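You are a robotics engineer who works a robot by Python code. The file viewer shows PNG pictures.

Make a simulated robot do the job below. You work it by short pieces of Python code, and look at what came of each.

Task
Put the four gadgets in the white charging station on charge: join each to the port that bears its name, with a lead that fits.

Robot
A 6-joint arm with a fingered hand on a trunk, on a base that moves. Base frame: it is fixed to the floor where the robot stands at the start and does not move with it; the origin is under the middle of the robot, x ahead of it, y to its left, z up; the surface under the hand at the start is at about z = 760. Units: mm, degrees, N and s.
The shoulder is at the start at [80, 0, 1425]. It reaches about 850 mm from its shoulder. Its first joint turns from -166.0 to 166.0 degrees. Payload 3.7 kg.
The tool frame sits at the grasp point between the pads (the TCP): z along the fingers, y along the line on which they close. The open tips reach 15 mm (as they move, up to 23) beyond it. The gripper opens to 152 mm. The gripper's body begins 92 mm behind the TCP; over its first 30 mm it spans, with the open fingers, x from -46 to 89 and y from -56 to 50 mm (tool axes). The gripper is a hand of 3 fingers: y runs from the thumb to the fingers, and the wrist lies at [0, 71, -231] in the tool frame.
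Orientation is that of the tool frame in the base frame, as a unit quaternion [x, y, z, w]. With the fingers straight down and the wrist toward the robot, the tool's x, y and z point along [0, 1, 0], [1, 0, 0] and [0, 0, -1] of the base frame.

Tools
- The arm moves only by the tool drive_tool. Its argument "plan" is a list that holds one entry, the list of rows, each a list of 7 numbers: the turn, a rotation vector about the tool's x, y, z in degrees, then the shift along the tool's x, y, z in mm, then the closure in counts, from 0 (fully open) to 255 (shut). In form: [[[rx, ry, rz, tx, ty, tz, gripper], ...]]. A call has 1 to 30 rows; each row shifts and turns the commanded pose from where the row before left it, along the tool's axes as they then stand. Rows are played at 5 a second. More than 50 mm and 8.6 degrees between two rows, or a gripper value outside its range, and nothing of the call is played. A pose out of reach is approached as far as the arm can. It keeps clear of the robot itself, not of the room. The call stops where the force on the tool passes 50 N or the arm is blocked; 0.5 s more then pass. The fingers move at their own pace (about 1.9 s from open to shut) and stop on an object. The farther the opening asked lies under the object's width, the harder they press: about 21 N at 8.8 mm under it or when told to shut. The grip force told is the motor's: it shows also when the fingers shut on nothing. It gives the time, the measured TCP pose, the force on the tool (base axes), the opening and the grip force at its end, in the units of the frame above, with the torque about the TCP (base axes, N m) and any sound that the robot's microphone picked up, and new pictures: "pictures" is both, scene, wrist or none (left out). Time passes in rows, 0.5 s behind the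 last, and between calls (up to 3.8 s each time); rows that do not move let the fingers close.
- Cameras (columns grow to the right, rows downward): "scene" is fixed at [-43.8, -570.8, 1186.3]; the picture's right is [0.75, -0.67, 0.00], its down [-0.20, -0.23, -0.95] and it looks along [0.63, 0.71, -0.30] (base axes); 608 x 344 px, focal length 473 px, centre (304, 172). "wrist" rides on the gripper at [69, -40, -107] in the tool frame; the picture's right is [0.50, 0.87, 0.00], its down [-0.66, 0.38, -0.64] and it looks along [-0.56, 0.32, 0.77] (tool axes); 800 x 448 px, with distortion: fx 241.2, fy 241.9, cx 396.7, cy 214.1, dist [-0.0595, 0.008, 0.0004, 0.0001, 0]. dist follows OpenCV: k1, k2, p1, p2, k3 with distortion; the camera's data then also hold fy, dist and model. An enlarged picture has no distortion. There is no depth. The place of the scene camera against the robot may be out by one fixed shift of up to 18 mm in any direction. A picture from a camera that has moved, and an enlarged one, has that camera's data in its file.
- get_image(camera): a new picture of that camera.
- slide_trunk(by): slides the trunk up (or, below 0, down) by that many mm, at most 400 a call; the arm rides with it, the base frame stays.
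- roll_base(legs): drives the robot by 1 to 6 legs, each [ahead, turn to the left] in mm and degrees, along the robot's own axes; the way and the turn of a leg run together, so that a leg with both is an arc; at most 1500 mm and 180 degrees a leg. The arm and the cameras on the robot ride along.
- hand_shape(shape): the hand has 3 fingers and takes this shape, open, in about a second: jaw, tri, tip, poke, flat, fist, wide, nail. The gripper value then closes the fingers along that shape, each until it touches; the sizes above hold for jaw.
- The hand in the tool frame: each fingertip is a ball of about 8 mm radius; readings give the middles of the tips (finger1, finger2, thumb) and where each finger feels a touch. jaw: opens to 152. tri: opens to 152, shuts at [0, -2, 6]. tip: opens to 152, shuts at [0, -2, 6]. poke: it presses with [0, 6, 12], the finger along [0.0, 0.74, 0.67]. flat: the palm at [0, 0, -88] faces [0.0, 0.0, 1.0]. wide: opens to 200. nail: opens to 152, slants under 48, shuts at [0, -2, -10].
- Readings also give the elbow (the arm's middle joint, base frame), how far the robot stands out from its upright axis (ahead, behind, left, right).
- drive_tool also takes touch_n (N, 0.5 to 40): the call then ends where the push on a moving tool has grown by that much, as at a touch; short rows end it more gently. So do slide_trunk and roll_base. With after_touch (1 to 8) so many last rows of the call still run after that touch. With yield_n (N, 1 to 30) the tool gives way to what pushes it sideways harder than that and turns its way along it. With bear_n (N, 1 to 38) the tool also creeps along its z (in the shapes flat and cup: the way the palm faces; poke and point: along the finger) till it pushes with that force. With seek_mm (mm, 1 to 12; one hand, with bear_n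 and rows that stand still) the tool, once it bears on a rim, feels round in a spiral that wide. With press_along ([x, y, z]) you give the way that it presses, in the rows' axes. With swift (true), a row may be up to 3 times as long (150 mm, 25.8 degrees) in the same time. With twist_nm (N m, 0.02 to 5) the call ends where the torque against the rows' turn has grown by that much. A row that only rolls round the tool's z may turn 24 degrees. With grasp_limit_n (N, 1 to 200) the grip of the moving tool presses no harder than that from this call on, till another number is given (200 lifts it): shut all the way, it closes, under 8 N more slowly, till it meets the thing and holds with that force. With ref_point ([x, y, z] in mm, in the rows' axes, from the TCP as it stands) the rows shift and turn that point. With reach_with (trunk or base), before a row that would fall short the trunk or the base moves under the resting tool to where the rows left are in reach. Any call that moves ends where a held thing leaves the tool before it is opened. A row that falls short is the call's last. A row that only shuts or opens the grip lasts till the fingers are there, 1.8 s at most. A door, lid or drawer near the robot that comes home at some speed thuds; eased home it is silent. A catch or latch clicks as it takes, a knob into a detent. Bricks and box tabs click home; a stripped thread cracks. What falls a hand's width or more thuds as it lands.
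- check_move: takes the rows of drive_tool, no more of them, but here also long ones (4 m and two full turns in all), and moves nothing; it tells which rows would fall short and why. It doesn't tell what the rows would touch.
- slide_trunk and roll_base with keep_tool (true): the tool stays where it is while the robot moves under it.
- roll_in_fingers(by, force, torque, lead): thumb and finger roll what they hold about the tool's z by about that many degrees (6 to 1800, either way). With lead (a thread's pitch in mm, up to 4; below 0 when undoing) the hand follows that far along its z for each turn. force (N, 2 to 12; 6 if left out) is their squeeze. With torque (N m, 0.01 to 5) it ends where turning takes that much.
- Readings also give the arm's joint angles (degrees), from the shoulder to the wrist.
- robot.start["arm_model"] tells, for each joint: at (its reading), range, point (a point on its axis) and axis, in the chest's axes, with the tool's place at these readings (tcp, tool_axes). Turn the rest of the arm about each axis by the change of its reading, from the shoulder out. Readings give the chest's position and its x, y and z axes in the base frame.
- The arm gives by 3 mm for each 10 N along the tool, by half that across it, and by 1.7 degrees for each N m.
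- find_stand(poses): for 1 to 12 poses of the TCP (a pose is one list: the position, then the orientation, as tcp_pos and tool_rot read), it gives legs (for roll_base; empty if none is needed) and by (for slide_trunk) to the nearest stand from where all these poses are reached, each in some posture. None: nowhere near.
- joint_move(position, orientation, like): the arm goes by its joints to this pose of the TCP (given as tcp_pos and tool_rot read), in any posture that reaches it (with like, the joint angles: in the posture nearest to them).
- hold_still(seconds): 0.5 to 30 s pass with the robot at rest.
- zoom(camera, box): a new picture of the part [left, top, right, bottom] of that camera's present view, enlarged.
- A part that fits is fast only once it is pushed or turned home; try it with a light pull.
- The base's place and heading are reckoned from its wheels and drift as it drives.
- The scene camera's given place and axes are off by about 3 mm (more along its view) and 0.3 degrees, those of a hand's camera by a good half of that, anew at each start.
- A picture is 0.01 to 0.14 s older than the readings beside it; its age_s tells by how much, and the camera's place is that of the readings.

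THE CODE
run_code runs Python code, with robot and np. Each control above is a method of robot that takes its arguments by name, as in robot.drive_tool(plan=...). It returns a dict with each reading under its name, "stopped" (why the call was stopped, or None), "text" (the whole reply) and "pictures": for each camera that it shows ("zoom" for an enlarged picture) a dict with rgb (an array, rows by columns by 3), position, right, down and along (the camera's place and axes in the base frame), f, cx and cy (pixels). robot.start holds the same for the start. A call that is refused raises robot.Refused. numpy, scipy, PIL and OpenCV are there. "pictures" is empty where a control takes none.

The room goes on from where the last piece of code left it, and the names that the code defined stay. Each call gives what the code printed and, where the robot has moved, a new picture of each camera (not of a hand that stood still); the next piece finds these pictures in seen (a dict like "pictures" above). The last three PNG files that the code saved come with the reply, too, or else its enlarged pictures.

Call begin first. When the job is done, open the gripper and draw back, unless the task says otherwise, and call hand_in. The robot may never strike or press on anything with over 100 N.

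Request:
begin()

```text
The code runs in /workdir/runs/start0.
clock: 0.0
tcp_pos: [516.9, 305.8, 1071.8]
tool_rot: [0.707, 0.707, 0.0, 0.0]
wrist_force: [0.3, -0.5, -0.7]
wrist_torque: [0.01, 0.01, 0.0]
grip_width: 152.1
grip_force: 0.1
shape: jaw
fingertips: [[73.2, 42.3, 5.7], [-72.8, 42.0, 6.1], [0.3, -83.6, 6.5]]
joint angles: [-31.0, 77.4, 0.0, 2.3, 21.3, -113.9, 33.7]
elbow: [374.7, 176.5, 1385.2]
trunk travel left (down, up): [-785.0, 55.0]
robot x, y, heading: [0.6, -2.8, 0.2]
stands out: [649.0, 268.0, 401.0, 304.0]
chest position: [0.1, -1.0, 1424.5]
chest axes: [[1.0, 0.0, 0.0], [0.0, 1.0, -0.0001], [0.0, 0.0001, 1.0]]
at 0 s; pictures: scene, wrist
```

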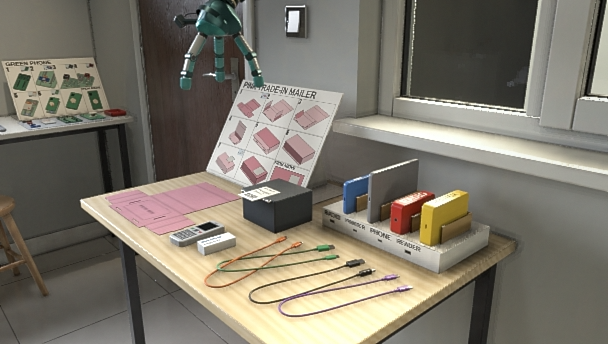

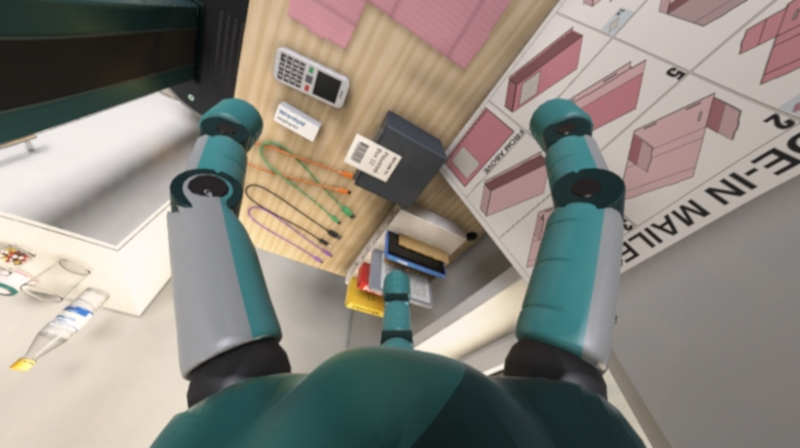

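```python
print(robot.start.keys())
for k,v in robot.start.items():
    if k not in('pictures',): print(k, v)
for c,p in robot.start['pictures'].items():
    print(c,{k:v for k,v in p.items() if k!='rgb'})
r=robot.zoom(camera='scene',box=[310,150,500,280])
r=robot.zoom(camera='scene',box=[190,220,430,330])
```

```text
dict_keys(['stopped', 'text', 'clock', 'tcp_pos', 'tool_rot', 'wrist_force', 'wrist_torque', 'grip_width', 'grip_force', 'shape', 'fingertips', 'joint angles', 'elbow', 'trunk travel left (down, up)', 'robot x, y, heading', 'stands out', 'chest position', 'chest axes', 'pictures', 'arm_model'])
stopped None
text clock: 0.0
tcp_pos: [516.9, 305.8, 1071.8]
tool_rot: [0.707, 0.707, 0.0, 0.0]
wrist_force: [0.3, -0.5, -0.7]
wrist_torque: [0.01, 0.01, 0.0]
grip_width: 152.1
grip_force: 0.1
shape: jaw
fingertips: [[73.2, 42.3, 5.7], [-72.8, 42.0, 6.1], [0.3, -83.6, 6.5]]
joint angles: [-31.0, 77.4, 0.0, 2.3, 21.3, -113.9, 33.7]
elbow: [374.7, 176.5, 1385.2]
trunk travel left (down, up): [-785.0, 55.0]
robot x, y, heading: [0.6, -2.8, 0.2]
stands out: [649.0, 268.0, 401.0, 304.0]
chest position: [0.1, -1.0, 1424.5]
chest axes: [[1.0, 0.0, 0.0], [0.0, 1.0, -0.0001], [0.0, 0.0001, 1.0]]
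clock 0.0
tcp_pos [516.9, 305.8, 1071.8]
tool_rot [0.707, 0.707, 0.0, 0.0]
wrist_force [0.3, -0.5, -0.7]
wrist_torque [0.01, 0.01, 0.0]
grip_width 152.1
grip_force 0.1
shape jaw
fingertips [[73.2, 42.3, 5.7], [-72.8, 42.0, 6.1], [0.3, -83.6, 6.5]]
joint angles [-31.0, 77.4, 0.0, 2.3, 21.3, -113.9, 33.7]
elbow [374.7, 176.5, 1385.2]
trunk travel left (down, up) [-785.0, 55.0]
robot x, y, heading [0.6, -2.8, 0.2]
stands out [649.0, 268.0, 401.0, 304.0]
chest position [0.1, -1.0, 1424.5]
chest axes [[1.0, 0.0, 0.0], [0.0, 1.0, -0.0001], [0.0, 0.0001, 1.0]]
arm_model {'at': [-31.03, 77.35, 0.0, 2.29, 21.25, -113.86, 33.68], 'range': [[-164.0, 164.0], [-66.0, 124.0], [0.0, 0.0], [2.0, 147.0], [-164.0, 164.0], [-115.0, 55.0], [-172.0, 172.0]], 'point': [[79.9, -0.2, 98.3], [79.9, -0.2, 0.1], [165.5, 51.3, -22.3], [371.9, 175.5, -40.4], [437.1, 214.7, -89.9], [587.1, 305.0, -121.9], [542.0, 305.0, -175.5]], 'axis': [[0.0, 0.0001, -1.0], [0.5156, -0.8569, -0.0001], [0.0, 0.0, 0.0], [0.5156, -0.8569, -0.0001], [0.8429, 0.5072, -0.1796], [0.4247, -0.8321, -0.3567], [-0.6431, 0.0, -0.7657]], 'slides': [False, False, False, False, False, False, False], 'tcp': [516.2, 305.0, -352.5], 'tool_axes': [[0.0, 1.0, 0.0], [1.0, 0.0, -0.0005], [-0.0005, 0.0, -1.0]]}
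scene {'position': array([ -43.8, -570.8, 1186.3]), 'right': array([ 0.7464, -0.6655,  0.    ]), 'down': array([-0.2009, -0.2252, -0.9534]), 'along': array([ 0.6345,  0.7116, -0.3018]), 'f': 472.6, 'cx': 304.0, 'cy': 172.0, 'age_s': 0.03}
wrist {'position': array([ 476.3,  375.5, 1179.9]), 'right': array([ 8.655e-01,  5.009e-01, -1.000e-04]), 'down': array([ 0.3833, -0.662 ,  0.644 ]), 'along': array([ 0.3225, -0.5574, -0.7649]), 'f': 241.2, 'cx': 396.7, 'cy': 214.1, 'fy': 241.9, 'dist': array([-0.0595,  0.008 ,  0.0004,  0.0001,  0.    ]), 'model': 'radial', 'age_s': 0.038}
at 0 s; pictures: 002_zoom.png, 003_zoom.png
```

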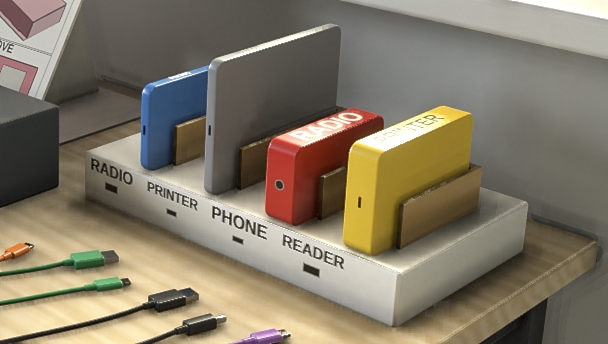

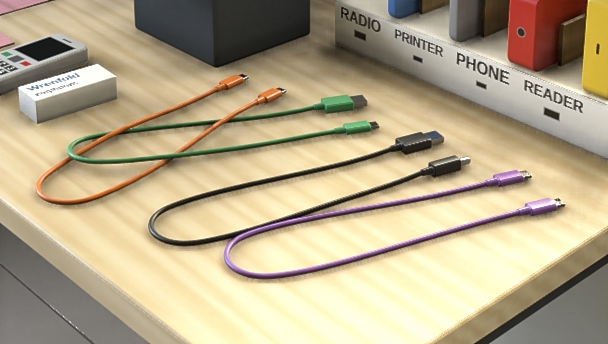

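```python
r=robot.zoom(camera='scene',box=[265,232,365,288])
r=robot.zoom(camera='scene',box=[330,250,430,306])
r=robot.zoom(camera='scene',box=[320,170,420,250])
```

```text
at 0 s; pictures: 004_zoom.png, 005_zoom.png, 006_zoom.png
```

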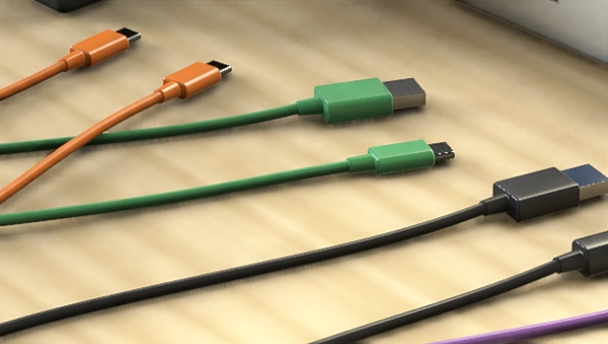

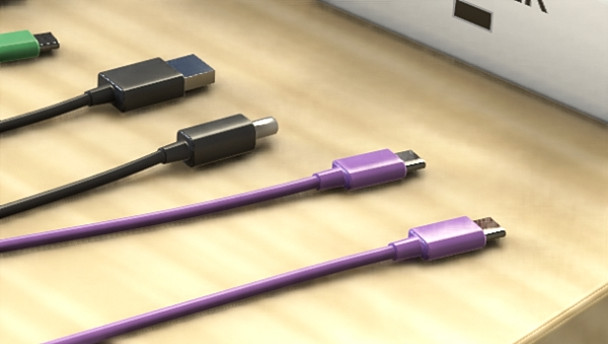

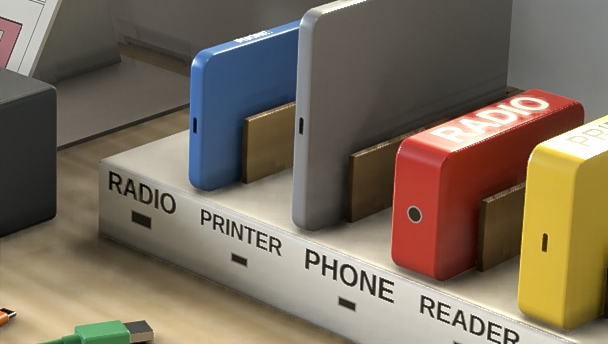

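```python
import cv2, json
from PIL import Image
from scipy.spatial.transform import Rotation as Rot
np.set_printoptions(precision=2,suppress=True,linewidth=160)
def ray(p,u,v):
    if 'dist' in p and p['dist'] is not None and np.any(p['dist']):
        K=np.array([[p['f'],0,p['cx']],[0,p.get('fy',p['f']),p['cy']],[0,0,1.]])
        x,y=cv2.undistortPoints(np.array([[[u,v]]],float),K,np.array(p['dist'],float))[0,0]
    else:
        x=(u-p['cx'])/p['f']; y=(v-p['cy'])/p.get('fy',p['f'])
    d=np.array(p['along'])+x*np.array(p['right'])+y*np.array(p['down'])
    return np.array(p['position'],float),d/np.linalg.norm(d)
def onz(p,u,v,z):
    o,d=ray(p,u,v); return o+d*(z-o[2])/d[2]
def onplane(p,u,v,p0,n):
    o,d=ray(p,u,v); return o+d*np.dot(np.array(p0)-o,n)/np.dot(d,n)
def proj(p,X):
    d=np.array(X,float)-p['position']; x=d@p['right']/(d@p['along']); y=d@p['down']/(d@p['along'])
    if 'dist' in p and p['dist'] is not None and np.any(p['dist']):
        k1,k2,p1,p2,k3=p['dist']; r2=x*x+y*y; s=1+k1*r2+k2*r2*r2+k3*r2**3
        x,y=x*s+2*p1*x*y+p2*(r2+2*x*x), y*s+p1*(r2+2*y*y)+2*p2*x*y
    return np.array([p['cx']+p['f']*x,p['cy']+p.get('fy',p['f'])*y])
def tri(obs):
    A=np.zeros((3,3));b=np.zeros(3);L=[]
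    for p,u,v in obs:
        o,d=ray(p,u,v);M=np.eye(3)-np.outer(d,d);A+=M;b+=M@o;L.append((o,M))
    X=np.linalg.solve(A,b)
    return X,np.array([np.linalg.norm(M@(X-o)) for o,M in L])
S0=robot.start['pictures']['scene'];W0=robot.start['pictures']['wrist']
for n,(u,v) in dict(o1=(281,240),o2=(296,244),gA=(324,248),gC=(331,257),bA=(354,263),bB=(366,273),p1=(391,277),p2=(403,288),stL=(323,221),stR=(439,273),stRB=(488,244),boxF=(276,233),boxR=(311,221),boxL=(243,217),tabc=(80,201),tabr=(517,243)).items():
    print(n,onz(S0,u,v,762))
print(r['pictures']['zoom'].keys(), {k:v for k,v in r['pictures']['zoom'].items() if k!='rgb'})
import os,time; print(os.listdir('.'))
```

```text
o1 [506.43 116.99 762.  ]
o2 [517.37  82.72 762.  ]
gA [547.06  32.59 762.  ]
gC [530.88  -3.24 762.  ]
bA [546.07 -48.2  762.  ]
bB [534.87 -87.24 762.  ]
p1 [ 556.99 -125.49  762.  ]
p2 [ 543.42 -161.46  762.  ]
stL [637.87 129.74 762.  ]
stR [ 631.63 -173.51  762.  ]
stRB [ 805.17 -173.89  762.  ]
boxF [519.81 150.21 762.  ]
boxR [617.8  147.64 762.  ]
boxL [517.17 267.96 762.  ]
tabc [272.27 622.38 762.  ]
tabr [ 853.1  -210.57  762.  ]
dict_keys(['position', 'right', 'down', 'along', 'f', 'cx', 'cy', 'age_s', 'rgb']) {'position': array([ -43.8, -570.8, 1186.3]), 'right': array([ 0.75, -0.67,  0.  ]), 'down': array([-0.2 , -0.23, -0.95]), 'along': array([ 0.63,  0.71, -0.3 ]), 'f': 2032.0, 'cx': 20.2, 'cy': 8.6, 'age_s': 0.03}
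['now.json', '.link', '.new', '.mark', '.shown', 'printed.txt', 'pics']
at 0 s; pictures: none, as the robot has not moved
```

```python
ST={'r':robot.start,'g':0}
def upd(r):
    ST['r']=r; return r
def pose(r=None):
    r=r or ST['r']; return np.array(r['tcp_pos'],float),Rot.from_quat(r['tool_rot'])
def brief(r=None):
    r=r or ST['r']
    p,R=pose(r)
    print('t',r['clock'],'stop:',r['stopped'],'| p',p,'| F',r['wrist_force'],'T',r['wrist_torque'],'| w',r['grip_width'],'gf',r['grip_force'],'| q',r['joint angles'])
    ex={k:v for k,v in r.items() if k not in ('stopped','text','clock','tcp_pos','tool_rot','wrist_force','wrist_torque','grip_width','grip_force','shape','joint angles','elbow','trunk travel left (down, up)','robot x, y, heading','stands out','chest position','chest axes','pictures','arm_model')}
    print('   ',ex)
def mkrows(p0,R0,p1,R1,g,step=30,astep=6,nmin=1):
    rv=(R0.inv()*R1).as_rotvec(); d=np.array(p1,float)-p0
    n=max(nmin,int(np.ceil(np.linalg.norm(d)/step)),int(np.ceil(np.degrees(np.linalg.norm(rv))/astep)))
    rows=[];Rc=R0
    for i in range(n):
        t=Rc.inv().apply(d/n)
        rows.append([*np.degrees(rv/n).tolist(),*t.tolist(),g]); Rc=Rc*Rot.from_rotvec(rv/n)
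    return rows
def go(p1=None,R1=None,g=None,step=30,astep=6,quiet=False,**kw):
    p0,R0=pose()
    if p1 is None:p1=p0
    if R1 is None:R1=R0
    if g is None:g=ST['g']
    ST['g']=g
    rows=mkrows(p0,R0,p1,R1,g,step,astep)
    for i in range(0,len(rows),30):
        r=upd(robot.drive_tool(plan=[rows[i:i+30]],**kw))
        if r['stopped']:break
    p,R=pose()
    if not quiet:
        brief(r); print('    err',p-p1,np.degrees((R*R1.inv()).as_rotvec()))
    return r
def chk(p1,R1):
    p0,R0=pose(); rows=mkrows(p0,R0,p1,R1,ST['g'],200,30)
    return robot.check_move(plan=[rows])['text']
RD=Rot.from_quat([0.70711,0.70711,0,0])
def save(img,name):
    Image.fromarray(np.asarray(img).astype(np.uint8)).save(name)
print(chk([480,60,980],RD))
r=go([480,60,980],RD)
print(r['text'])
```

```text
would fall short: row 1, 2 (row 1: joint 3, 5 at its end (1 is at the shoulder); short by 129.0 mm and 0.0 degrees; no clear posture reaches the last pose from here; with reach_with the robot looks for a place from which the rows are in reach)
fingertips at the last pose, as now bent (base frame): [[521.0, 132.0, 975.0], [521.0, -14.0, 975.0], [395.0, 59.0, 975.0]]
t 0.5 stop: None | p [ 516.5  303.2 1070.4] | F [0.8, -0.9, -0.1] T [0.0, -0.02, 0.03] | w 152.1 gf 0.0 | q [-30.8, 77.6, 0.0, 1.2, 21.0, -113.1, 33.1]
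    {'fingertips': [[73.2, 42.3, 5.7], [-72.8, 42.0, 6.1], [0.3, -83.6, 6.5]], 'out of reach, approached as far as the arm can': 'row 1 (row 1: joint 3, 5 at its end (1 is at the shoulder); short by 27.0 mm and 0.0 degrees)', "joints allow a turn about the tool's z of": [0.0, 0.0]}
    err [ 36.5 243.2  90.4] [0. 0. 0.]
clock: 0.5
tcp_pos: [516.5, 303.2, 1070.4]
tool_rot: [0.707, 0.707, 0.0, 0.0]
wrist_force: [0.8, -0.9, -0.1]
wrist_torque: [0.0, -0.02, 0.03]
grip_width: 152.1
grip_force: 0.0
shape: jaw
fingertips: [[73.2, 42.3, 5.7], [-72.8, 42.0, 6.1], [0.3, -83.6, 6.5]]
joint angles: [-30.8, 77.6, 0.0, 1.2, 21.0, -113.1, 33.1]
elbow: [373.5, 177.0, 1387.1]
out of reach, approached as far as the arm can: row 1 (row 1: joint 3, 5 at its end (1 is at the shoulder); short by 27.0 mm and 0.0 degrees)
joints allow a turn about the tool's z of: [0.0, 0.0]
trunk travel left (down, up): [-785.0, 55.0]
robot x, y, heading: [0.6, -2.8, 0.2]
stands out: [649.0, 268.0, 398.0, 304.0]
chest position: [0.1, -1.1, 1424.5]
chest axes: [[1.0, 0.0, -0.0001], [0.0, 1.0, -0.0001], [0.0001, 0.0001, 1.0]]
at 0 s; pictures: scene, wrist
```

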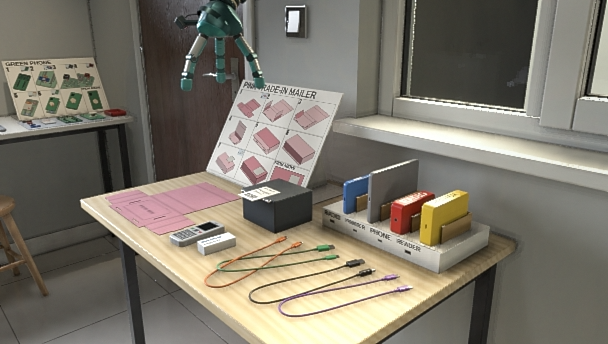

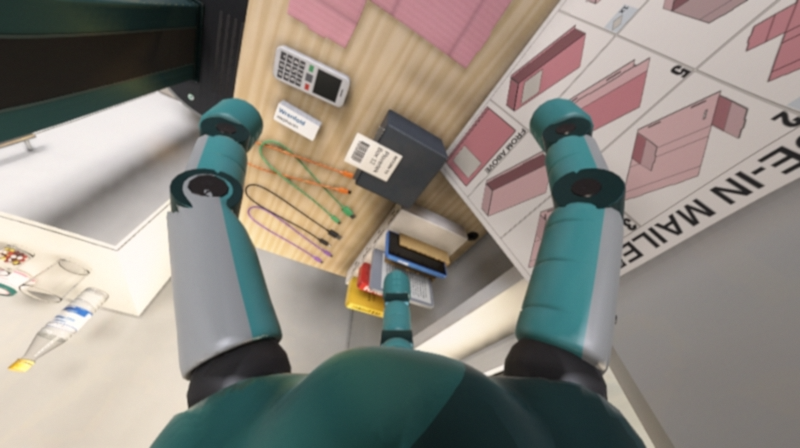

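```python
from scipy.optimize import least_squares
AM=robot.start['arm_model']
J=[0,1,3,4,5,6]
q0=np.array(AM['at'])[J]; QR=np.array(AM['range'])[J]; JP=np.array(AM['point'])[J]; JA=np.array(AM['axis'])[J]; JA/=np.linalg.norm(JA,axis=1)[:,None]
T0p=np.array(AM['tcp']); T0R=Rot.from_matrix(np.array(AM['tool_axes']).T).as_matrix()
def rodr(a,t):
    K=np.array([[0,-a[2],a[1]],[a[2],0,-a[0]],[-a[1],a[0],0]]);return np.eye(3)+np.sin(t)*K+(1-np.cos(t))*K@K
def fk(q,full=False):
    R=np.eye(3);t=np.zeros(3);pts=[]
    for i in range(6):
        pts.append(R@JP[i]+t)
        Ri=rodr(JA[i],np.radians(q[i]-q0[i])); ti=JP[i]-Ri@JP[i]
        t=R@ti+t; R=R@Ri
    if full: return R@T0p+t,R@T0R,np.array(pts)
    return R@T0p+t,R@T0R
def chest(r=None):
    r=r or ST['r']; return np.array(r['chest position']),np.array(r['chest axes']).T
def curq(): return np.array(ST['r']['joint angles'])[J]
def ik(p,R,qi,ch=None):
    cp,cR=ch or chest()
    pl=cR.T@(np.array(p)-cp); Rl=cR.T@R.as_matrix()
    def f(q):
        a,B=fk(q); return np.r_[a-pl,300*Rot.from_matrix(B@Rl.T).as_rotvec()]
    s=least_squares(f,np.clip(qi,QR[:,0]+.01,QR[:,1]-.01),bounds=(QR[:,0],QR[:,1]),max_nfev=60)
    return s.x,np.linalg.norm(s.fun)
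def ikall(p,R,ch=None,n=25):
    rng=np.random.default_rng(0);sol=[]
    for i in range(n):
        q,e=ik(p,R,rng.uniform(QR[:,0],QR[:,1]),ch)
        if e<1 and not any(np.abs(q-s).max()<2 for s in sol): sol.append(q)
    return sol
def marg(q): return np.minimum(q-QR[:,0],QR[:,1]-q).min()
a,B,pts=fk(curq(),True);cp,cR=chest();print(cR@a+cp,pose()[0]);print(pts)
for qq in ([0,0,2,0,0,0],[0,90,2,0,0,0],[0,90,90,0,0,0],[0,45,90,0,-90,0]):
    a,B,pts=fk(qq,True);print(qq,a);print(B);print(pts)
```

```text
[ 516.75  301.5  1069.68] [ 516.5  303.2 1070.4]
[[  79.9    -0.2    98.3 ]
 [  79.9    -0.2     0.1 ]
 [ 372.75  174.42  -38.91]
 [ 437.48  212.98  -89.52]
 [ 587.42  302.42 -124.09]
 [ 542.36  302.48 -177.72]]
[0, 0, 2, 0, 0, 0] [ 190.86   -0.09 -822.82]
[[ 0.    0.74  0.67]
 [ 1.   -0.    0.  ]
 [ 0.    0.67 -0.74]]
[[  79.9    -0.2    98.3 ]
 [  79.89   -0.2     0.1 ]
 [ 114.99   -0.16 -341.28]
 [  82.92   -0.18 -426.19]
 [  89.12   -0.14 -604.07]
 [  91.52   -0.1  -674.08]]
[0, 90, 2, 0, 0, 0] [902.81  -0.12 111.07]
[[-0.   -0.67  0.74]
 [ 1.   -0.   -0.  ]
 [ 0.    0.74  0.67]]
[[ 79.9   -0.2   98.3 ]
 [ 79.89  -0.2    0.1 ]
 [421.28  -0.17  35.2 ]
 [506.19  -0.19   3.12]
 [684.06  -0.16   9.32]
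 [754.07  -0.11  11.72]]
[0, 90, 90, 0, 0, 0] [362.26  -0.22 519.09]
[[-0.   -0.77 -0.64]
 [ 1.   -0.   -0.  ]
 [ 0.   -0.64  0.77]]
[[ 79.9   -0.2   98.3 ]
 [ 79.89  -0.2    0.1 ]
 [421.28  -0.17  35.2 ]
 [456.3   -0.21 118.93]
 [456.31  -0.21 296.92]
 [456.35  -0.18 366.97]]
[0, 45, 90, 0, -90, 0] [ 779.54   -0.09 -146.78]
[[-0.    0.09  1.  ]
 [ 1.   -0.    0.  ]
 [ 0.    1.   -0.09]]
[[  79.9    -0.2    98.3 ]
 [  79.89   -0.2     0.1 ]
 [ 346.11   -0.15 -216.48]
 [ 430.08   -0.18 -182.03]
 [ 555.94   -0.16  -56.18]
 [ 605.44   -0.11 -105.75]]
at 0 s; pictures: none, as the robot has not moved
```

```python
def Rg(t=30,roll=0,yaw=0):
    t=np.radians(t); z=np.array([np.sin(t),0,-np.cos(t)]);y=np.array([0,1.,0]);x=np.cross(y,z)
    return Rot.from_euler('z',yaw,degrees=True)*Rot.from_euler('x',roll,degrees=True)*Rot.from_matrix(np.c_[x,y,z])
t0=time.time()
for h in (1425,1300,1200,1100):
    ch=(np.array([0,0,h]),np.eye(3))
    for n,p,R in (('pick',[540,0,765],Rg(25)),('port',[620,0,780],Rg(25)),('gad',[635,0,835],Rg(25,90))):
        print(h,n,[(q.round(0).tolist(),round(marg(q))) for q in ikall(p,R,ch,12)])
print(time.time()-t0)
```

```text
1425 pick [([-11.0, 19.0, 46.0, -52.0, -62.0, -46.0], 44)]
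1425 port []
1425 gad []
1300 pick [([-11.0, 12.0, 86.0, -44.0, -84.0, -71.0], 31)]
1300 port [([-9.0, 27.0, 66.0, -44.0, -79.0, -69.0], 36)]
1300 gad []
1200 pick [([-11.0, 15.0, 103.0, -45.0, -99.0, -85.0], 16)]
1200 port [([-9.0, 29.0, 85.0, -43.0, -94.0, -83.0], 21)]
1200 gad [([25.0, 40.0, 46.0, 50.0, -87.0, -93.0], 28)]
1100 pick [([-11.0, 24.0, 115.0, -49.0, -113.0, -100.0], 2)]
1100 port [([-9.0, 36.0, 95.0, -46.0, -107.0, -95.0], 8)]
1100 gad [([25.0, 39.0, 69.0, 51.0, -101.0, -76.0], 14)]
6.144970893859863
at 0 s; pictures: none, as the robot has not moved
```

```python
for h in (1250,1200,1150):
    ch=(np.array([0,0,h]),np.eye(3))
    for t in (20,30):
        out=[]
        for n,p,R,qi in [('pick',[520,y,765],Rg(t),[-11,15,103,-45,-99,-85]) for y in(110,-160)]+[('port',[620,y,780],Rg(t),[-11,15,103,-45,-99,-85]) for y in(100,-100)]+[('gad',[640,y,835],Rg(t,90),[25,40,46,50,-87,-93]) for y in(95,20,-135)]:
            q,e=ik(p,R,qi,ch); out.append((n,p[1],round(marg(q)),round(e)))
        print(h,t,out)
# path from start
ch=chest()
for p,R in (([500,200,1070],Rg(0,0,-45)),([500,100,1000],Rg(0)),([500,0,950],Rg(25)),([480,0,1000],Rg(25))):
    print(p,[(q.round(0).tolist(),round(marg(q))) for q in ikall(p,R,ch,12)])
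```

```text
1250 20 [('pick', 110, 10, 0), ('pick', -160, 33, 0), ('port', 100, 20, 0), ('port', -100, 32, 0), ('gad', 95, 23, 0), ('gad', 20, 11, 13), ('gad', -135, 11, 63)]
1250 30 [('pick', 110, 16, 0), ('pick', -160, 43, 0), ('port', 100, 25, 0), ('port', -100, 39, 0), ('gad', 95, 42, 0), ('gad', 20, 39, 0), ('gad', -135, 11, 37)]
1200 20 [('pick', 110, 3, 0), ('pick', -160, 25, 0), ('port', 100, 13, 0), ('port', -100, 25, 0), ('gad', 95, 31, 0), ('gad', 20, 30, 0), ('gad', -135, 11, 45)]
1200 30 [('pick', 110, 9, 0), ('pick', -160, 34, 0), ('port', 100, 18, 0), ('port', -100, 32, 0), ('gad', 95, 34, 0), ('gad', 20, 30, 0), ('gad', -135, 11, 17)]
1150 20 [('pick', 110, 0, 14), ('pick', -160, 16, 0), ('port', 100, 7, 0), ('port', -100, 18, 0), ('gad', 95, 23, 0), ('gad', 20, 21, 0), ('gad', -135, 11, 29)]
1150 30 [('pick', 110, 3, 0), ('pick', -160, 25, 0), ('port', 100, 12, 0), ('port', -100, 24, 0), ('gad', 95, 27, 0), ('gad', 20, 23, 0), ('gad', -135, 11, 1)]
[500, 200, 1070] []
[500, 100, 1000] []
[500, 0, 950] [([-13.0, 7.0, 106.0, -45.0, -96.0, -80.0], 19)]
[480, 0, 1000] [([-13.0, 7.0, 118.0, -46.0, -105.0, -88.0], 10)]
at 0 s; pictures: none, as the robot has not moved
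```

```python
qa=curq(); qb,e=ik([470,0,980],Rg(25),[-13,7,106,-45,-96,-80]); print(qb,e)
cp,cR=chest()
for s in np.linspace(0,1,11):
    a,B,pts=fk(qa+(qb-qa)*s,True); print(round(s,1),a+cp,'z',B[:,2],'elbow',pts[2]+cp,'wr',pts[4]+cp)
for n,(u,v) in dict(pl=(206,171),pr=(305,188)).items(): print(n,onz(S0,u,v,762))
print(tri([(S0,343,93),(W0,612,400)]))
```

```text
[ -13.83    3.87  116.65  -45.91 -102.37  -84.78] 3.551872596598173e-13
0.0 [ 516.78  301.54 1069.76] z [ 0.  0. -1.] elbow [ 372.85  173.32 1385.59] wr [ 587.52  301.32 1300.41]
0.1 [ 554.18  292.44 1037.61] z [ 0.13  0.08 -0.99] elbow [ 371.05  160.76 1342.16] wr [ 594.26  285.05 1275.39]
0.2 [ 582.5   277.94 1011.45] z [ 0.23  0.14 -0.96] elbow [ 363.89  145.94 1300.09] wr [ 594.39  265.48 1252.09]
0.3 [601.03 258.15 990.66] z [ 0.31  0.2  -0.93] elbow [ 351.34  129.39 1260.08] wr [ 587.81  243.26 1231.1 ]
0.4 [609.54 233.26 974.69] z [ 0.37  0.23 -0.9 ] elbow [ 333.53  111.7  1222.79] wr [ 574.57  219.09 1212.98]
0.5 [608.21 203.56 963.18] z [ 0.41  0.25 -0.88] elbow [ 310.69   93.44 1188.84] wr [ 554.81  193.64 1198.25]
0.6 [597.46 169.41 956.08] z [ 0.43  0.25 -0.87] elbow [ 283.15   75.18 1158.79] wr [ 528.84  167.62 1187.38]
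0.7 [577.83 131.27 953.63] z [ 0.44  0.22 -0.87] elbow [ 251.36   57.49 1133.13] wr [ 497.05  141.7  1180.74]
0.8 [549.82  89.75 956.35] z [ 0.44  0.17 -0.88] elbow [ 215.87   40.87 1112.29] wr [ 459.98  116.53 1178.68]
0.9 [513.81  45.65 964.92] z [ 0.44  0.1  -0.89] elbow [ 177.31   25.78 1096.62] wr [ 418.26   92.7  1181.43]
1.0 [470.04   0.04 980.05] z [ 0.42  0.   -0.91] elbow [ 136.39   12.63 1086.37] wr [ 372.58   70.74 1189.15]
pl [635.78 632.36 762.  ]
pr [755.42 321.51 762.  ]
(array([ 805.99,  230.91, 1074.55]), array([53.16, 53.16]))
at 0 s; pictures: none, as the robot has not moved
```

```python
a=onz(W0,441,171,762);b=onz(W0,556,0,762);print(a,b)
print(proj(S0,a))
# right edge of poster: in scene through (343,93),(305,188); in wrist through (441,171),(520,275)
o,d=ray(S0,343,93)
for s in range(1000,1400,40):
    X=o+d*s; print(X,proj(W0,X))
```

```text
[672.64 210.93 762.  ] [649.74 505.08 762.  ]
[310.02 207.08]
[ 673.5   111.75 1046.29] [425.97 339.01]
[ 702.19  139.05 1040.69] [455.46 331.42]
[ 730.89  166.35 1035.09] [485.05 323.56]
[ 759.58  193.66 1029.48] [514.6  315.48]
[ 788.27  220.96 1023.88] [543.94 307.22]
[ 816.96  248.26 1018.28] [572.94 298.84]
[ 845.65  275.56 1012.68] [601.51 290.39]
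[ 874.35  302.86 1007.08] [629.59 281.94]
[ 903.04  330.17 1001.48] [657.17 273.52]
[931.73 357.47 995.88] [684.34 265.19]
at 0 s; pictures: none, as the robot has not moved
```

```python
def q7(q): return [float(q[0]),float(q[1]),0.0,*map(float,q[2:])]
def jm(p,R,like=None):
    kw={} if like is None else dict(like=q7(like))
    r=upd(robot.joint_move(position=[float(x) for x in p],orientation=R.as_quat().tolist(),**kw)); brief(r); return r
qm=np.array([-24,35,62,-12,-110,-25.])
a,B=fk(qm); print(a+cp,B)
for A_,B_ in ((qa,qm),(qm,qb)):
  for s in np.linspace(0,1,5): print(fk(A_+(B_-A_)*s)[0]+cp)
r=upd(robot.hand_shape(shape='nail')); brief()
r=jm(a+cp,Rot.from_matrix(B),qm)
r=jm([470,0,980],Rg(25),qb)
```

```text
[561.19 201.49 923.53] [[-0.73  0.6   0.33]
 [ 0.68  0.7   0.23]
 [-0.1   0.4  -0.91]]
[ 516.78  301.54 1069.76]
[ 552.59  288.9  1019.92]
[571.98 267.71 978.9 ]
[574.61 238.37 946.68]
[561.19 201.49 923.53]
[561.19 201.49 923.53]
[557.63 159.55 927.26]
[541.1  111.08 937.61]
[511.92  57.31 954.93]
[470.04   0.04 980.05]
t 1.4 stop: None | p [ 516.3  303.2 1070.6] | F [-0.4, -0.4, -0.2] T [-0.01, 0.0, -0.01] | w 152.1 gf 0.0 | q [-30.8, 77.6, 0.0, 1.1, 21.0, -113.2, 33.1]
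    {'fingertips': [[73.2, 42.3, 5.7], [-72.8, 42.0, 6.1], [0.3, -83.6, 6.5]]}
t 3.6 stop: None | p [561.2 201.1 923.8] | F [1.6, 0.4, 0.1] T [0.01, 0.0, -0.01] | w 152.1 gf 0.1 | q [-23.8, 34.7, 0.0, 62.1, -11.8, -109.6, -25.0]
    {'fingertips': [[73.2, 42.3, 5.7], [-72.8, 42.0, 6.1], [0.3, -83.6, 6.5]]}
t 5.8 stop: None | p [471.2   0.9 981.5] | F [0.4, 0.4, -1.1] T [0.03, 0.04, 0.0] | w 152.1 gf 0.1 | q [-13.4, 3.7, 0.0, 116.5, -45.6, -101.8, -84.9]
    {'fingertips': [[73.2, 42.3, 5.7], [-72.8, 42.0, 6.1], [0.3, -83.6, 6.5]]}
at 6 s; pictures: scene, wrist
```

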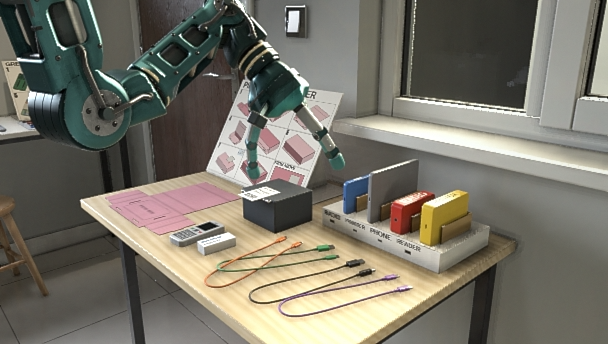

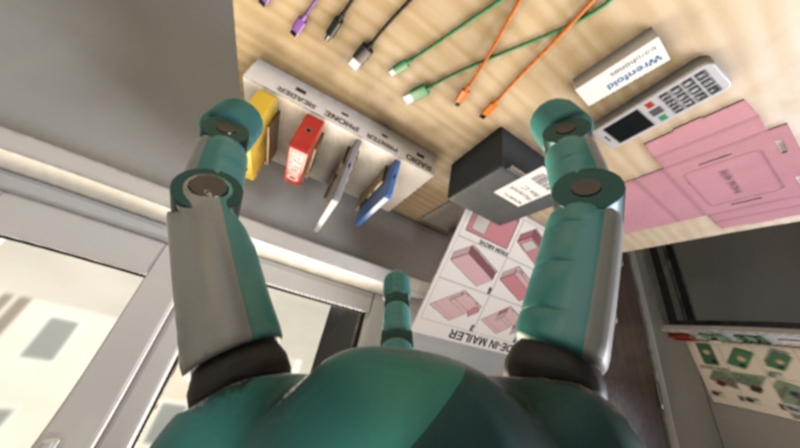

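```python
def grip(g,n=1,**kw):
    ST['g']=g
    r=upd(robot.drive_tool(plan=[[[0,0,0,0,0,0,g]]*n],**kw)); return r
for g in (100,150,170,190,200,210,220,230,240,255):
    r=grip(g); print(g,r['grip_width'],r['grip_force'],r['fingertips'])
r=grip(215);print(r['grip_width'],r['fingertips'])
p=seen['scene']; c=proj(p,pose()[0]); print(c)
z=robot.zoom(camera='scene',box=[c[0]-70,c[1]-100,c[0]+70,c[1]+20])
z=robot.zoom(camera='wrist',box=[300,120,500,300])
```

```text
100 91.9 0.0 [[47.5, 27.1, 6.3], [-47.2, 26.1, 5.9], [0.4, -55.6, 5.7]]
150 62.4 0.1 [[32.1, 17.9, -0.5], [-31.7, 17.9, 0.0], [-0.4, -37.9, 1.4]]
170 50.7 0.0 [[28.4, 17.0, -8.0], [-28.1, 15.7, -7.8], [0.4, -32.4, -7.7]]
190 39.6 0.0 [[23.9, 14.5, -9.6], [-23.9, 13.9, -10.3], [-0.1, -27.9, -10.7]]
200 32.2 0.3 [[20.7, 12.3, -10.3], [-20.4, 11.4, -11.3], [0.2, -23.8, -10.4]]
210 25.9 0.0 [[16.6, 10.1, -11.2], [-17.0, 9.4, -10.8], [0.2, -20.5, -10.9]]
220 20.3 0.0 [[15.3, 9.2, -11.0], [-14.9, 8.7, -11.3], [0.5, -19.6, -10.3]]
230 14.5 0.2 [[11.6, 6.5, -10.7], [-11.6, 7.6, -11.0], [-0.1, -15.0, -11.4]]
240 9.0 0.0 [[8.2, 4.6, -12.1], [-8.0, 4.3, -12.2], [-0.1, -10.4, -12.1]]
255 0.2 20.9 [[6.6, 5.0, -9.8], [-7.6, 4.2, -10.2], [0.3, -8.8, -9.9]]
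23.2 [[16.6, 9.6, -10.2], [-16.9, 10.3, -10.1], [-0.6, -19.2, -9.9]]
[306.25 150.21]
at 18 s; pictures: scene, wrist, 025_zoom.png, 026_zoom.png
```

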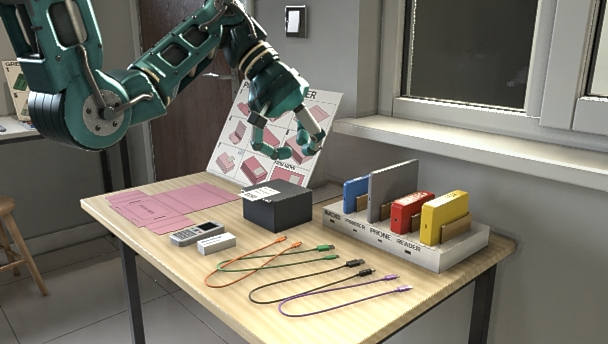

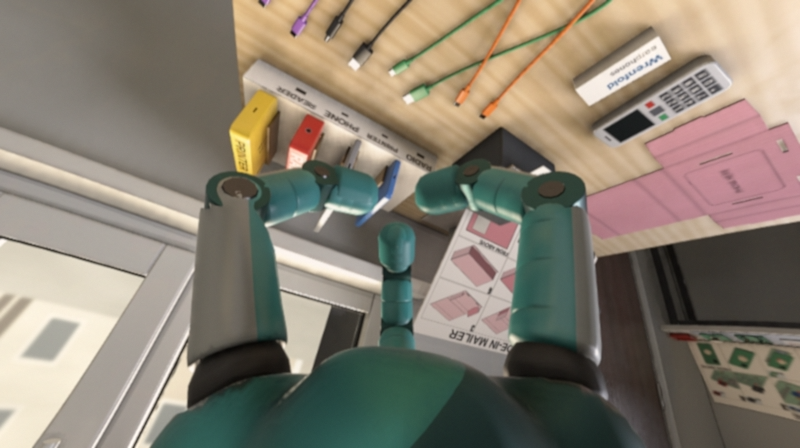

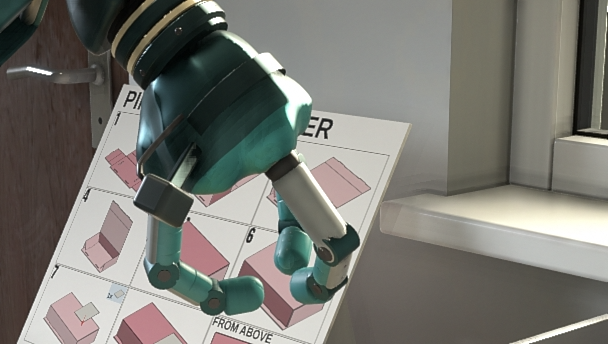

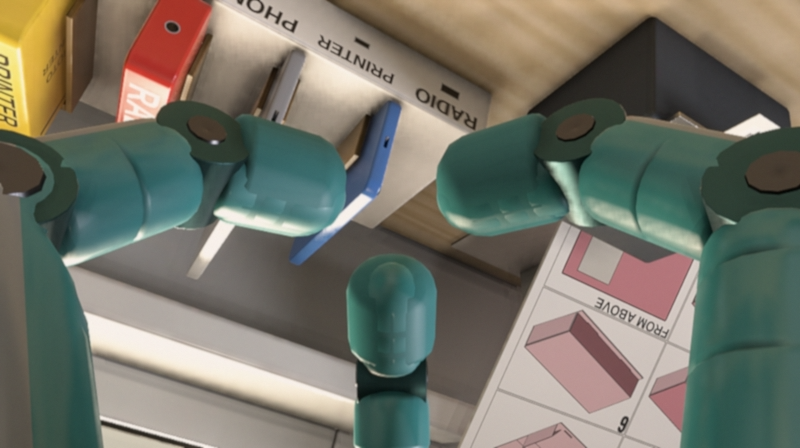

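```python
def zs(c,hw,cam='scene',hh=None):
    W,H=(608,344) if cam=='scene' else (800,448)
    hh=hh or hw*H/W
    return robot.zoom(camera=cam,box=[float(c[0]-hw),float(c[1]-hh),float(c[0]+hw),float(c[1]+hh)])['pictures']['zoom']
ims=[];ims2=[]
for sh in ('tip','jaw','tri','poke'):
    r=upd(robot.hand_shape(shape=sh))
    for g in (200,220,230,240,255):
        r=grip(g); print(sh,g,r['grip_width'],r['grip_force'],r['fingertips'])
    r=grip(230)
    ims.append(zs([292,118],95)['rgb']); ims2.append(robot.get_image(camera='wrist')['pictures']['wrist']['rgb'])
save(np.vstack([np.hstack(ims[:2]),np.hstack(ims[2:])]),'a.png')
save(np.vstack([np.hstack(ims2[:2]),np.hstack(ims2[2:])]),'b.png')
```

```text
tip 200 34.5 0.1 [[21.3, 11.5, 5.6], [-20.9, 11.8, 5.6], [-0.3, -25.6, 5.7]]
tip 220 20.5 0.0 [[12.3, 8.5, 4.7], [-12.9, 7.1, 4.8], [0.4, -17.1, 4.7]]
tip 230 15.2 0.0 [[12.4, 7.2, 6.9], [-13.1, 7.9, 6.5], [-0.1, -15.6, 5.9]]
tip 240 8.4 0.0 [[9.4, 4.5, 5.5], [-9.0, 4.6, 5.5], [-0.5, -11.1, 5.2]]
tip 255 0.0 21.0 [[5.8, 3.5, 7.6], [-6.7, 4.2, 5.4], [-0.6, -8.1, 5.6]]
jaw 200 31.2 0.1 [[11.7, 7.7, 1.7], [-13.7, 6.9, 2.5], [0.1, -18.6, 2.7]]
jaw 220 21.2 0.1 [[14.5, 7.9, 6.7], [-15.5, 9.1, 5.5], [0.4, -17.7, 5.9]]
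jaw 230 15.6 0.1 [[9.9, 5.9, 4.1], [-11.1, 6.1, 3.8], [0.3, -13.4, 5.3]]
jaw 240 10.6 0.0 [[8.1, 4.6, 5.1], [-7.9, 5.1, 4.9], [0.3, -12.2, 4.3]]
jaw 255 0.0 19.2 [[6.6, 3.2, 7.2], [-6.5, 3.8, 6.8], [0.8, -8.0, 6.4]]
tri 200 33.4 0.0 [[21.6, 11.8, 6.0], [-21.8, 11.9, 5.9], [0.2, -24.4, 5.7]]
tri 220 20.6 0.0 [[7.1, 4.5, 1.9], [-7.7, 4.8, 2.2], [-0.8, -11.9, 2.4]]
tri 230 15.5 0.0 [[11.2, 6.7, 5.2], [-11.5, 6.8, 5.1], [0.8, -15.3, 4.9]]
tri 240 9.1 0.0 [[10.0, 6.3, 5.5], [-8.1, 4.1, 5.0], [-0.4, -12.2, 4.8]]
tri 255 0.0 21.1 [[5.1, 2.9, 6.5], [-5.9, 2.0, 6.3], [-0.2, -6.6, 6.1]]
poke 200 0.0 0.0 [[17.1, 9.5, -34.3], [-17.6, 9.4, -33.0], [-1.6, -0.7, 5.7]]
poke 220 0.0 0.0 [[17.1, 9.5, -34.3], [-17.6, 9.4, -33.0], [-1.6, -0.7, 5.7]]
poke 230 0.0 0.1 [[17.1, 9.5, -34.3], [-17.6, 9.4, -33.0], [-1.6, -0.7, 5.7]]
poke 240 0.0 0.1 [[17.1, 9.5, -34.3], [-17.6, 9.4, -33.0], [-1.6, -0.7, 5.7]]
poke 255 0.0 0.0 [[17.1, 9.5, -34.3], [-17.6, 9.4, -33.0], [-1.6, -0.7, 5.7]]
at 72 s; pictures: scene, wrist, a.png, b.png
```

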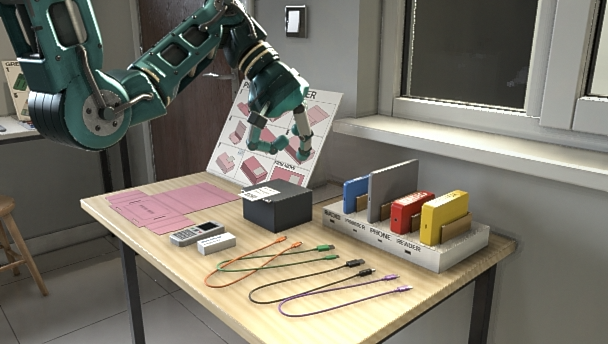

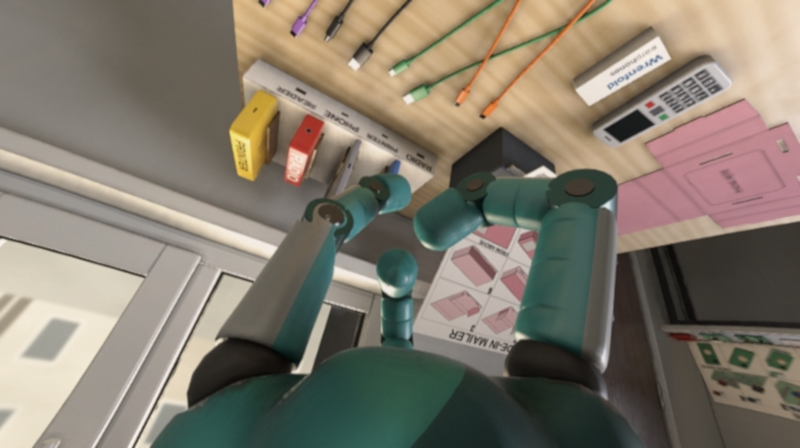

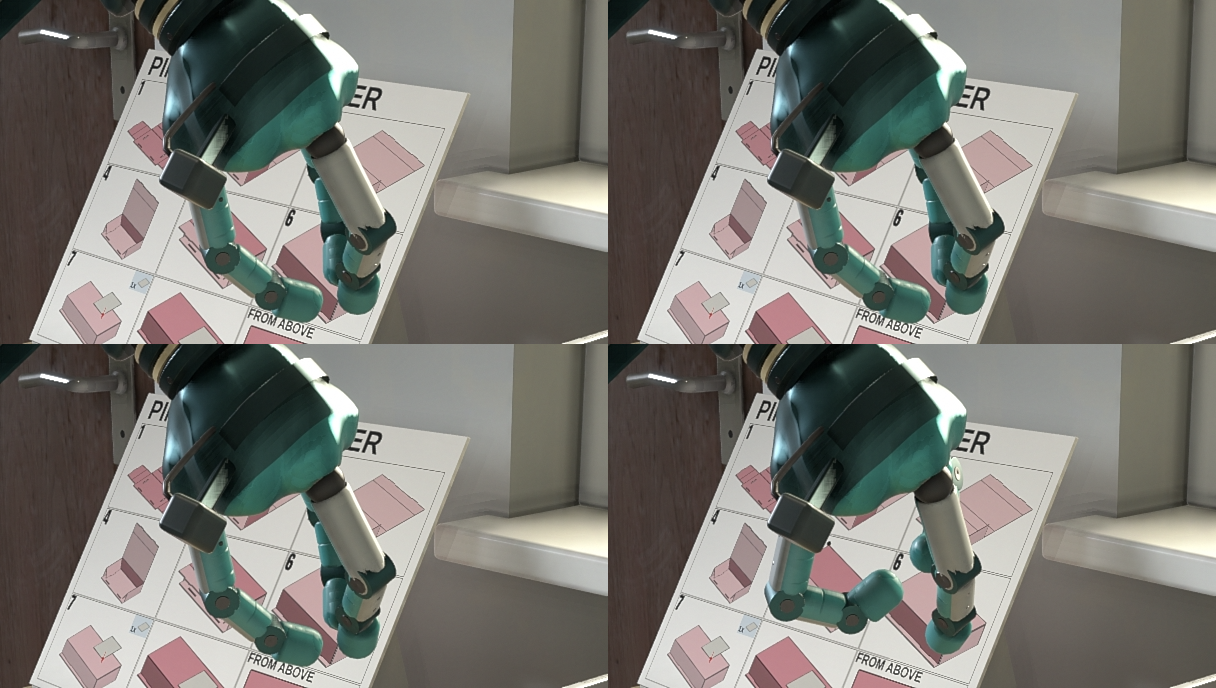

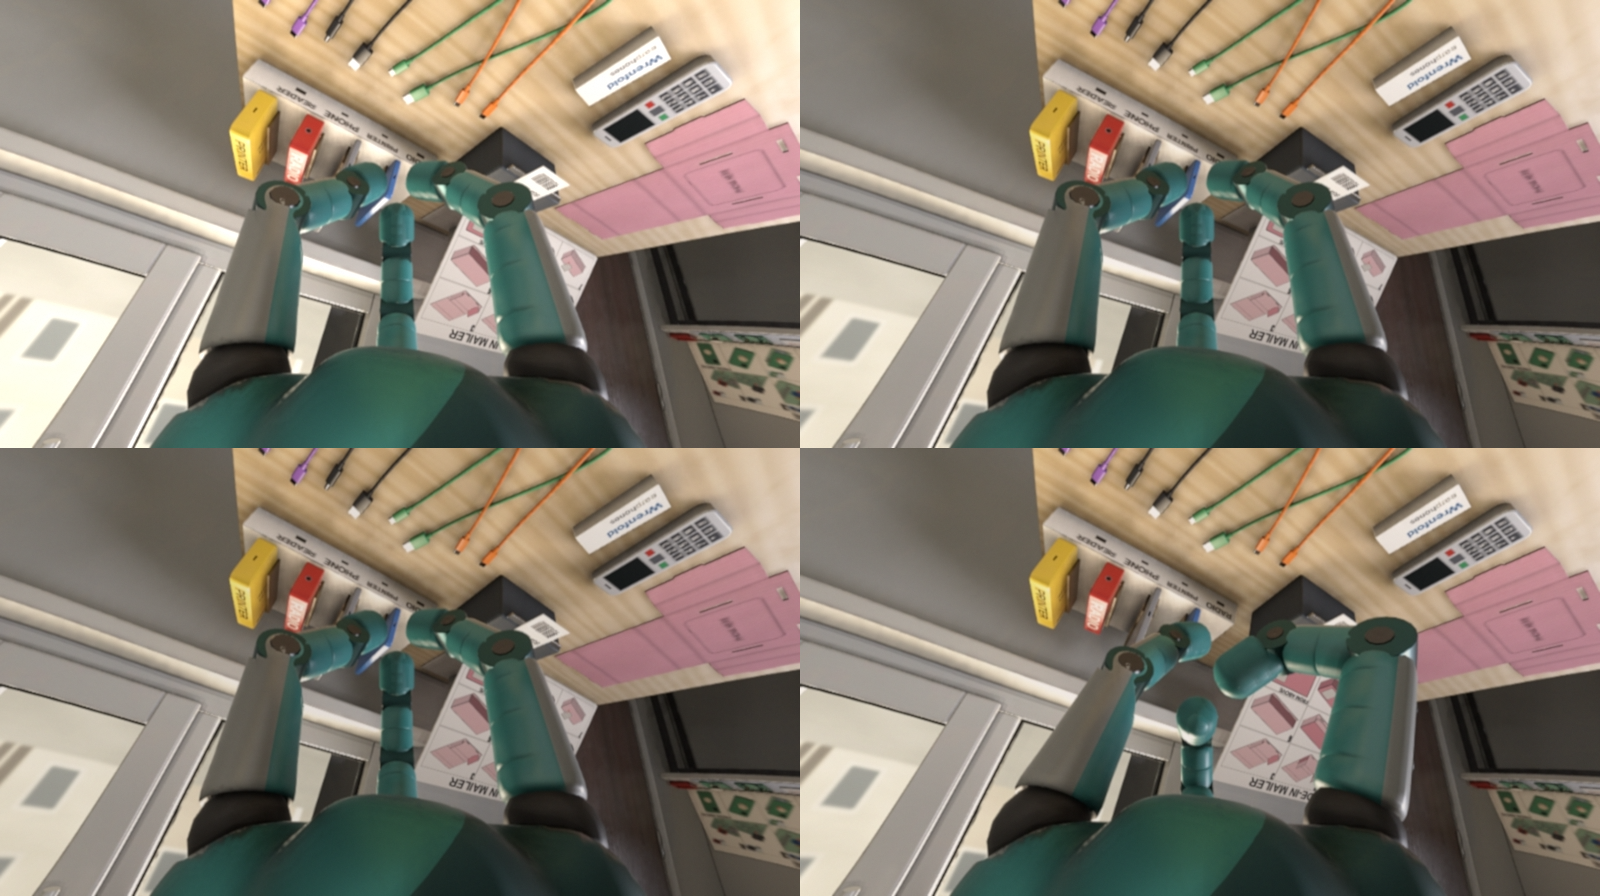

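```python
r=upd(robot.hand_shape(shape='tip')); r=grip(230,4); print(r['grip_width'],r['fingertips'])
W=robot.get_image(camera='wrist')['pictures']['wrist']
def totool(p,r=None):
    P,R=pose(r); q=dict(p); q['position']=R.inv().apply(np.array(p['position'])-P)
    for k in('right','down','along'): q[k]=R.inv().apply(p[k])
    return q
Wt=totool(W); print({k:Wt[k] for k in('position','right','down','along')})
e1=np.array([np.cos(np.pi/6),np.sin(np.pi/6),0]); n1=np.array([np.sin(np.pi/6),-np.cos(np.pi/6),0])
for nm,(u,v) in dict(PIP=(503,199),DIP=(451,174),nPIP=(546,189),nDIP=(474,169)).items():
    X=onplane(Wt,u,v,n1*8,n1); print(nm,'r',X@e1,'z',X[2])
z=zs([440,200],90,'wrist'); zt=totool(z)
img=z['rgb'].copy()
for rr in range(0,70,10):
    for zz in range(-50,21,10):
        u,v=proj(zt,e1*rr+[0,0,zz]); cv2.circle(img,(int(u),int(v)),2,(255,0,0),-1); cv2.putText(img,f'{rr},{zz}',(int(u),int(v)),0,0.3,(255,255,0),1)
save(img,'a.png')
z=zs([305,135],50); save(z['rgb'],'b.png')
```

```text
13.8 [[10.5, 6.6, 6.5], [-11.8, 6.8, 6.1], [0.6, -14.8, 5.9]]
{'position': array([  69.91,  -42.02, -107.12]), 'right': array([0.5 , 0.87, 0.  ]), 'down': array([-0.66,  0.38, -0.64]), 'along': array([-0.56,  0.32,  0.77])}
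PIP r 47.10556602233604 z -37.89372243800928
DIP r 32.44233951722038 z -8.321211985198218
nPIP r 60.61561734384083 z -41.307954360678764
nDIP r 42.683515519318554 z -12.530744156927653
at 76 s; pictures: scene, wrist, a.png, b.png
```

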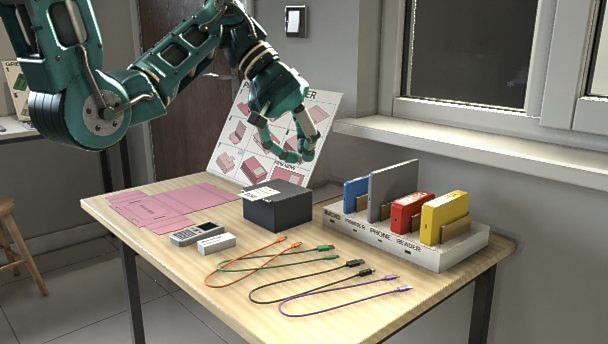

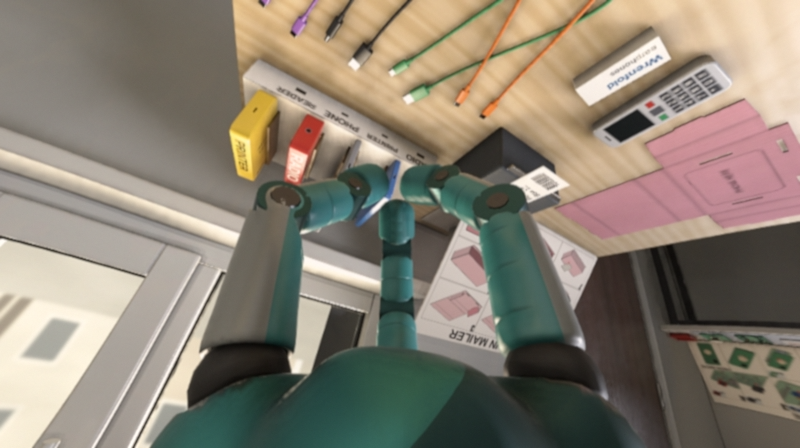

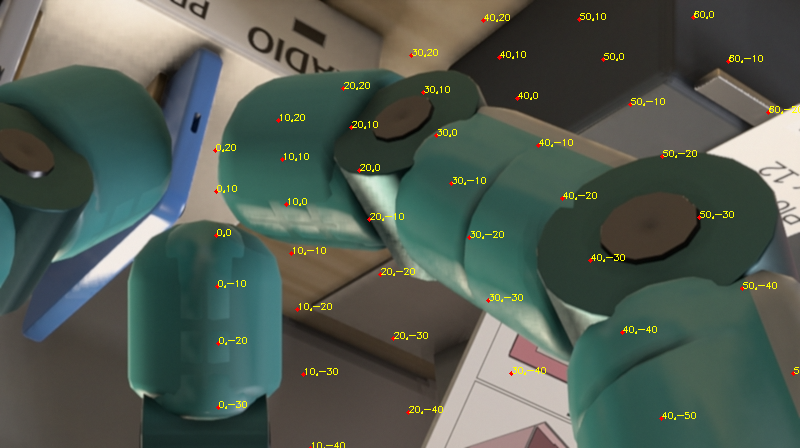

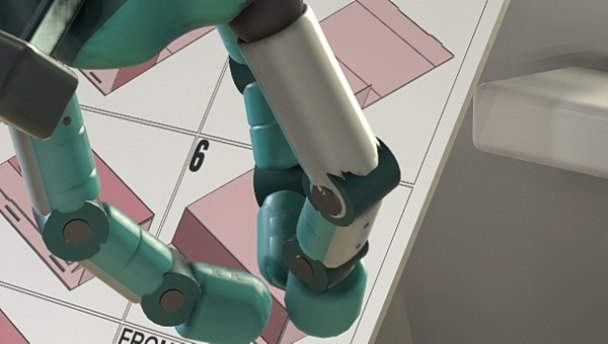

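```python
def pchk(p1,R1,ch=None,p0=None,R0=None,qi=None,n=8):
    if p0 is None: p0,R0=pose()
    q=curq() if qi is None else np.array(qi,float); rv=(R0.inv()*R1).as_rotvec(); mm=999;me=0
    for s in np.linspace(0,1,n+1)[1:]:
        q,e=ik(np.array(p0)+(np.array(p1)-p0)*s,R0*Rot.from_rotvec(rv*s),q,ch); mm=min(mm,marg(q)); me=max(me,e)
    return q,mm,me
def gos(p1=None,R1=None,**kw):
    p0,R0=pose()
    p1=p0 if p1 is None else np.array(p1,float); R1=R0 if R1 is None else R1
    q,mm,me=pchk(p1,R1)
    if me>0.5 or mm<0.5: raise Exception(f'unreachable {q} {mm} {me}')
    return go(p1,R1,**kw)
def trunk(by,**kw):
    r=upd(robot.slide_trunk(by=float(by),**kw)); brief(r); return r
def snap(cam='wrist'): return robot.get_image(camera=cam)['pictures'][cam]
V={}
grip(60)
gos([500,-10,900],Rg(20))
trunk(-90,keep_tool=True)
V['w1']=snap()
def zat(X,hw,cam='wrist'):
    p=snap(cam); c=proj(p,X); W,H=(608,344) if cam=='scene' else (800,448)
    hh=hw*H/W; c=np.clip(c,[hw,hh],[W-hw,H-hh]); return zs(c,hw,cam)
```

```text
t 79.1 stop: None | p [499.6 -12.5 898. ] | F [0.1, -0.4, -0.3] T [0.01, -0.01, -0.01] | w 114.4 gf 0.1 | q [-9.8, 7.8, 0.0, 94.3, -42.7, -90.0, -77.5]
    {'fingertips': [[56.7, 32.9, 7.1], [-56.6, 33.1, 6.9], [-0.9, -66.3, 7.4]], "joints allow a turn about the tool's z of": [50.0, -80.0]}
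    err [-0.4 -2.5 -2. ] [ 0.09 -0.39  0.13]
t 81.0 stop: None | p [499.5 -11.9 899.7] | F [0.3, -0.4, 0.5] T [0.02, 0.0, -0.03] | w 114.4 gf 0.0 | q [-10.0, 11.7, 0.0, 109.3, -44.7, -104.0, -90.7]
    {'fingertips': [[56.7, 32.9, 7.1], [-56.6, 33.1, 6.9], [-0.9, -66.3, 7.4]]}
at 81 s; pictures: scene, wrist
```

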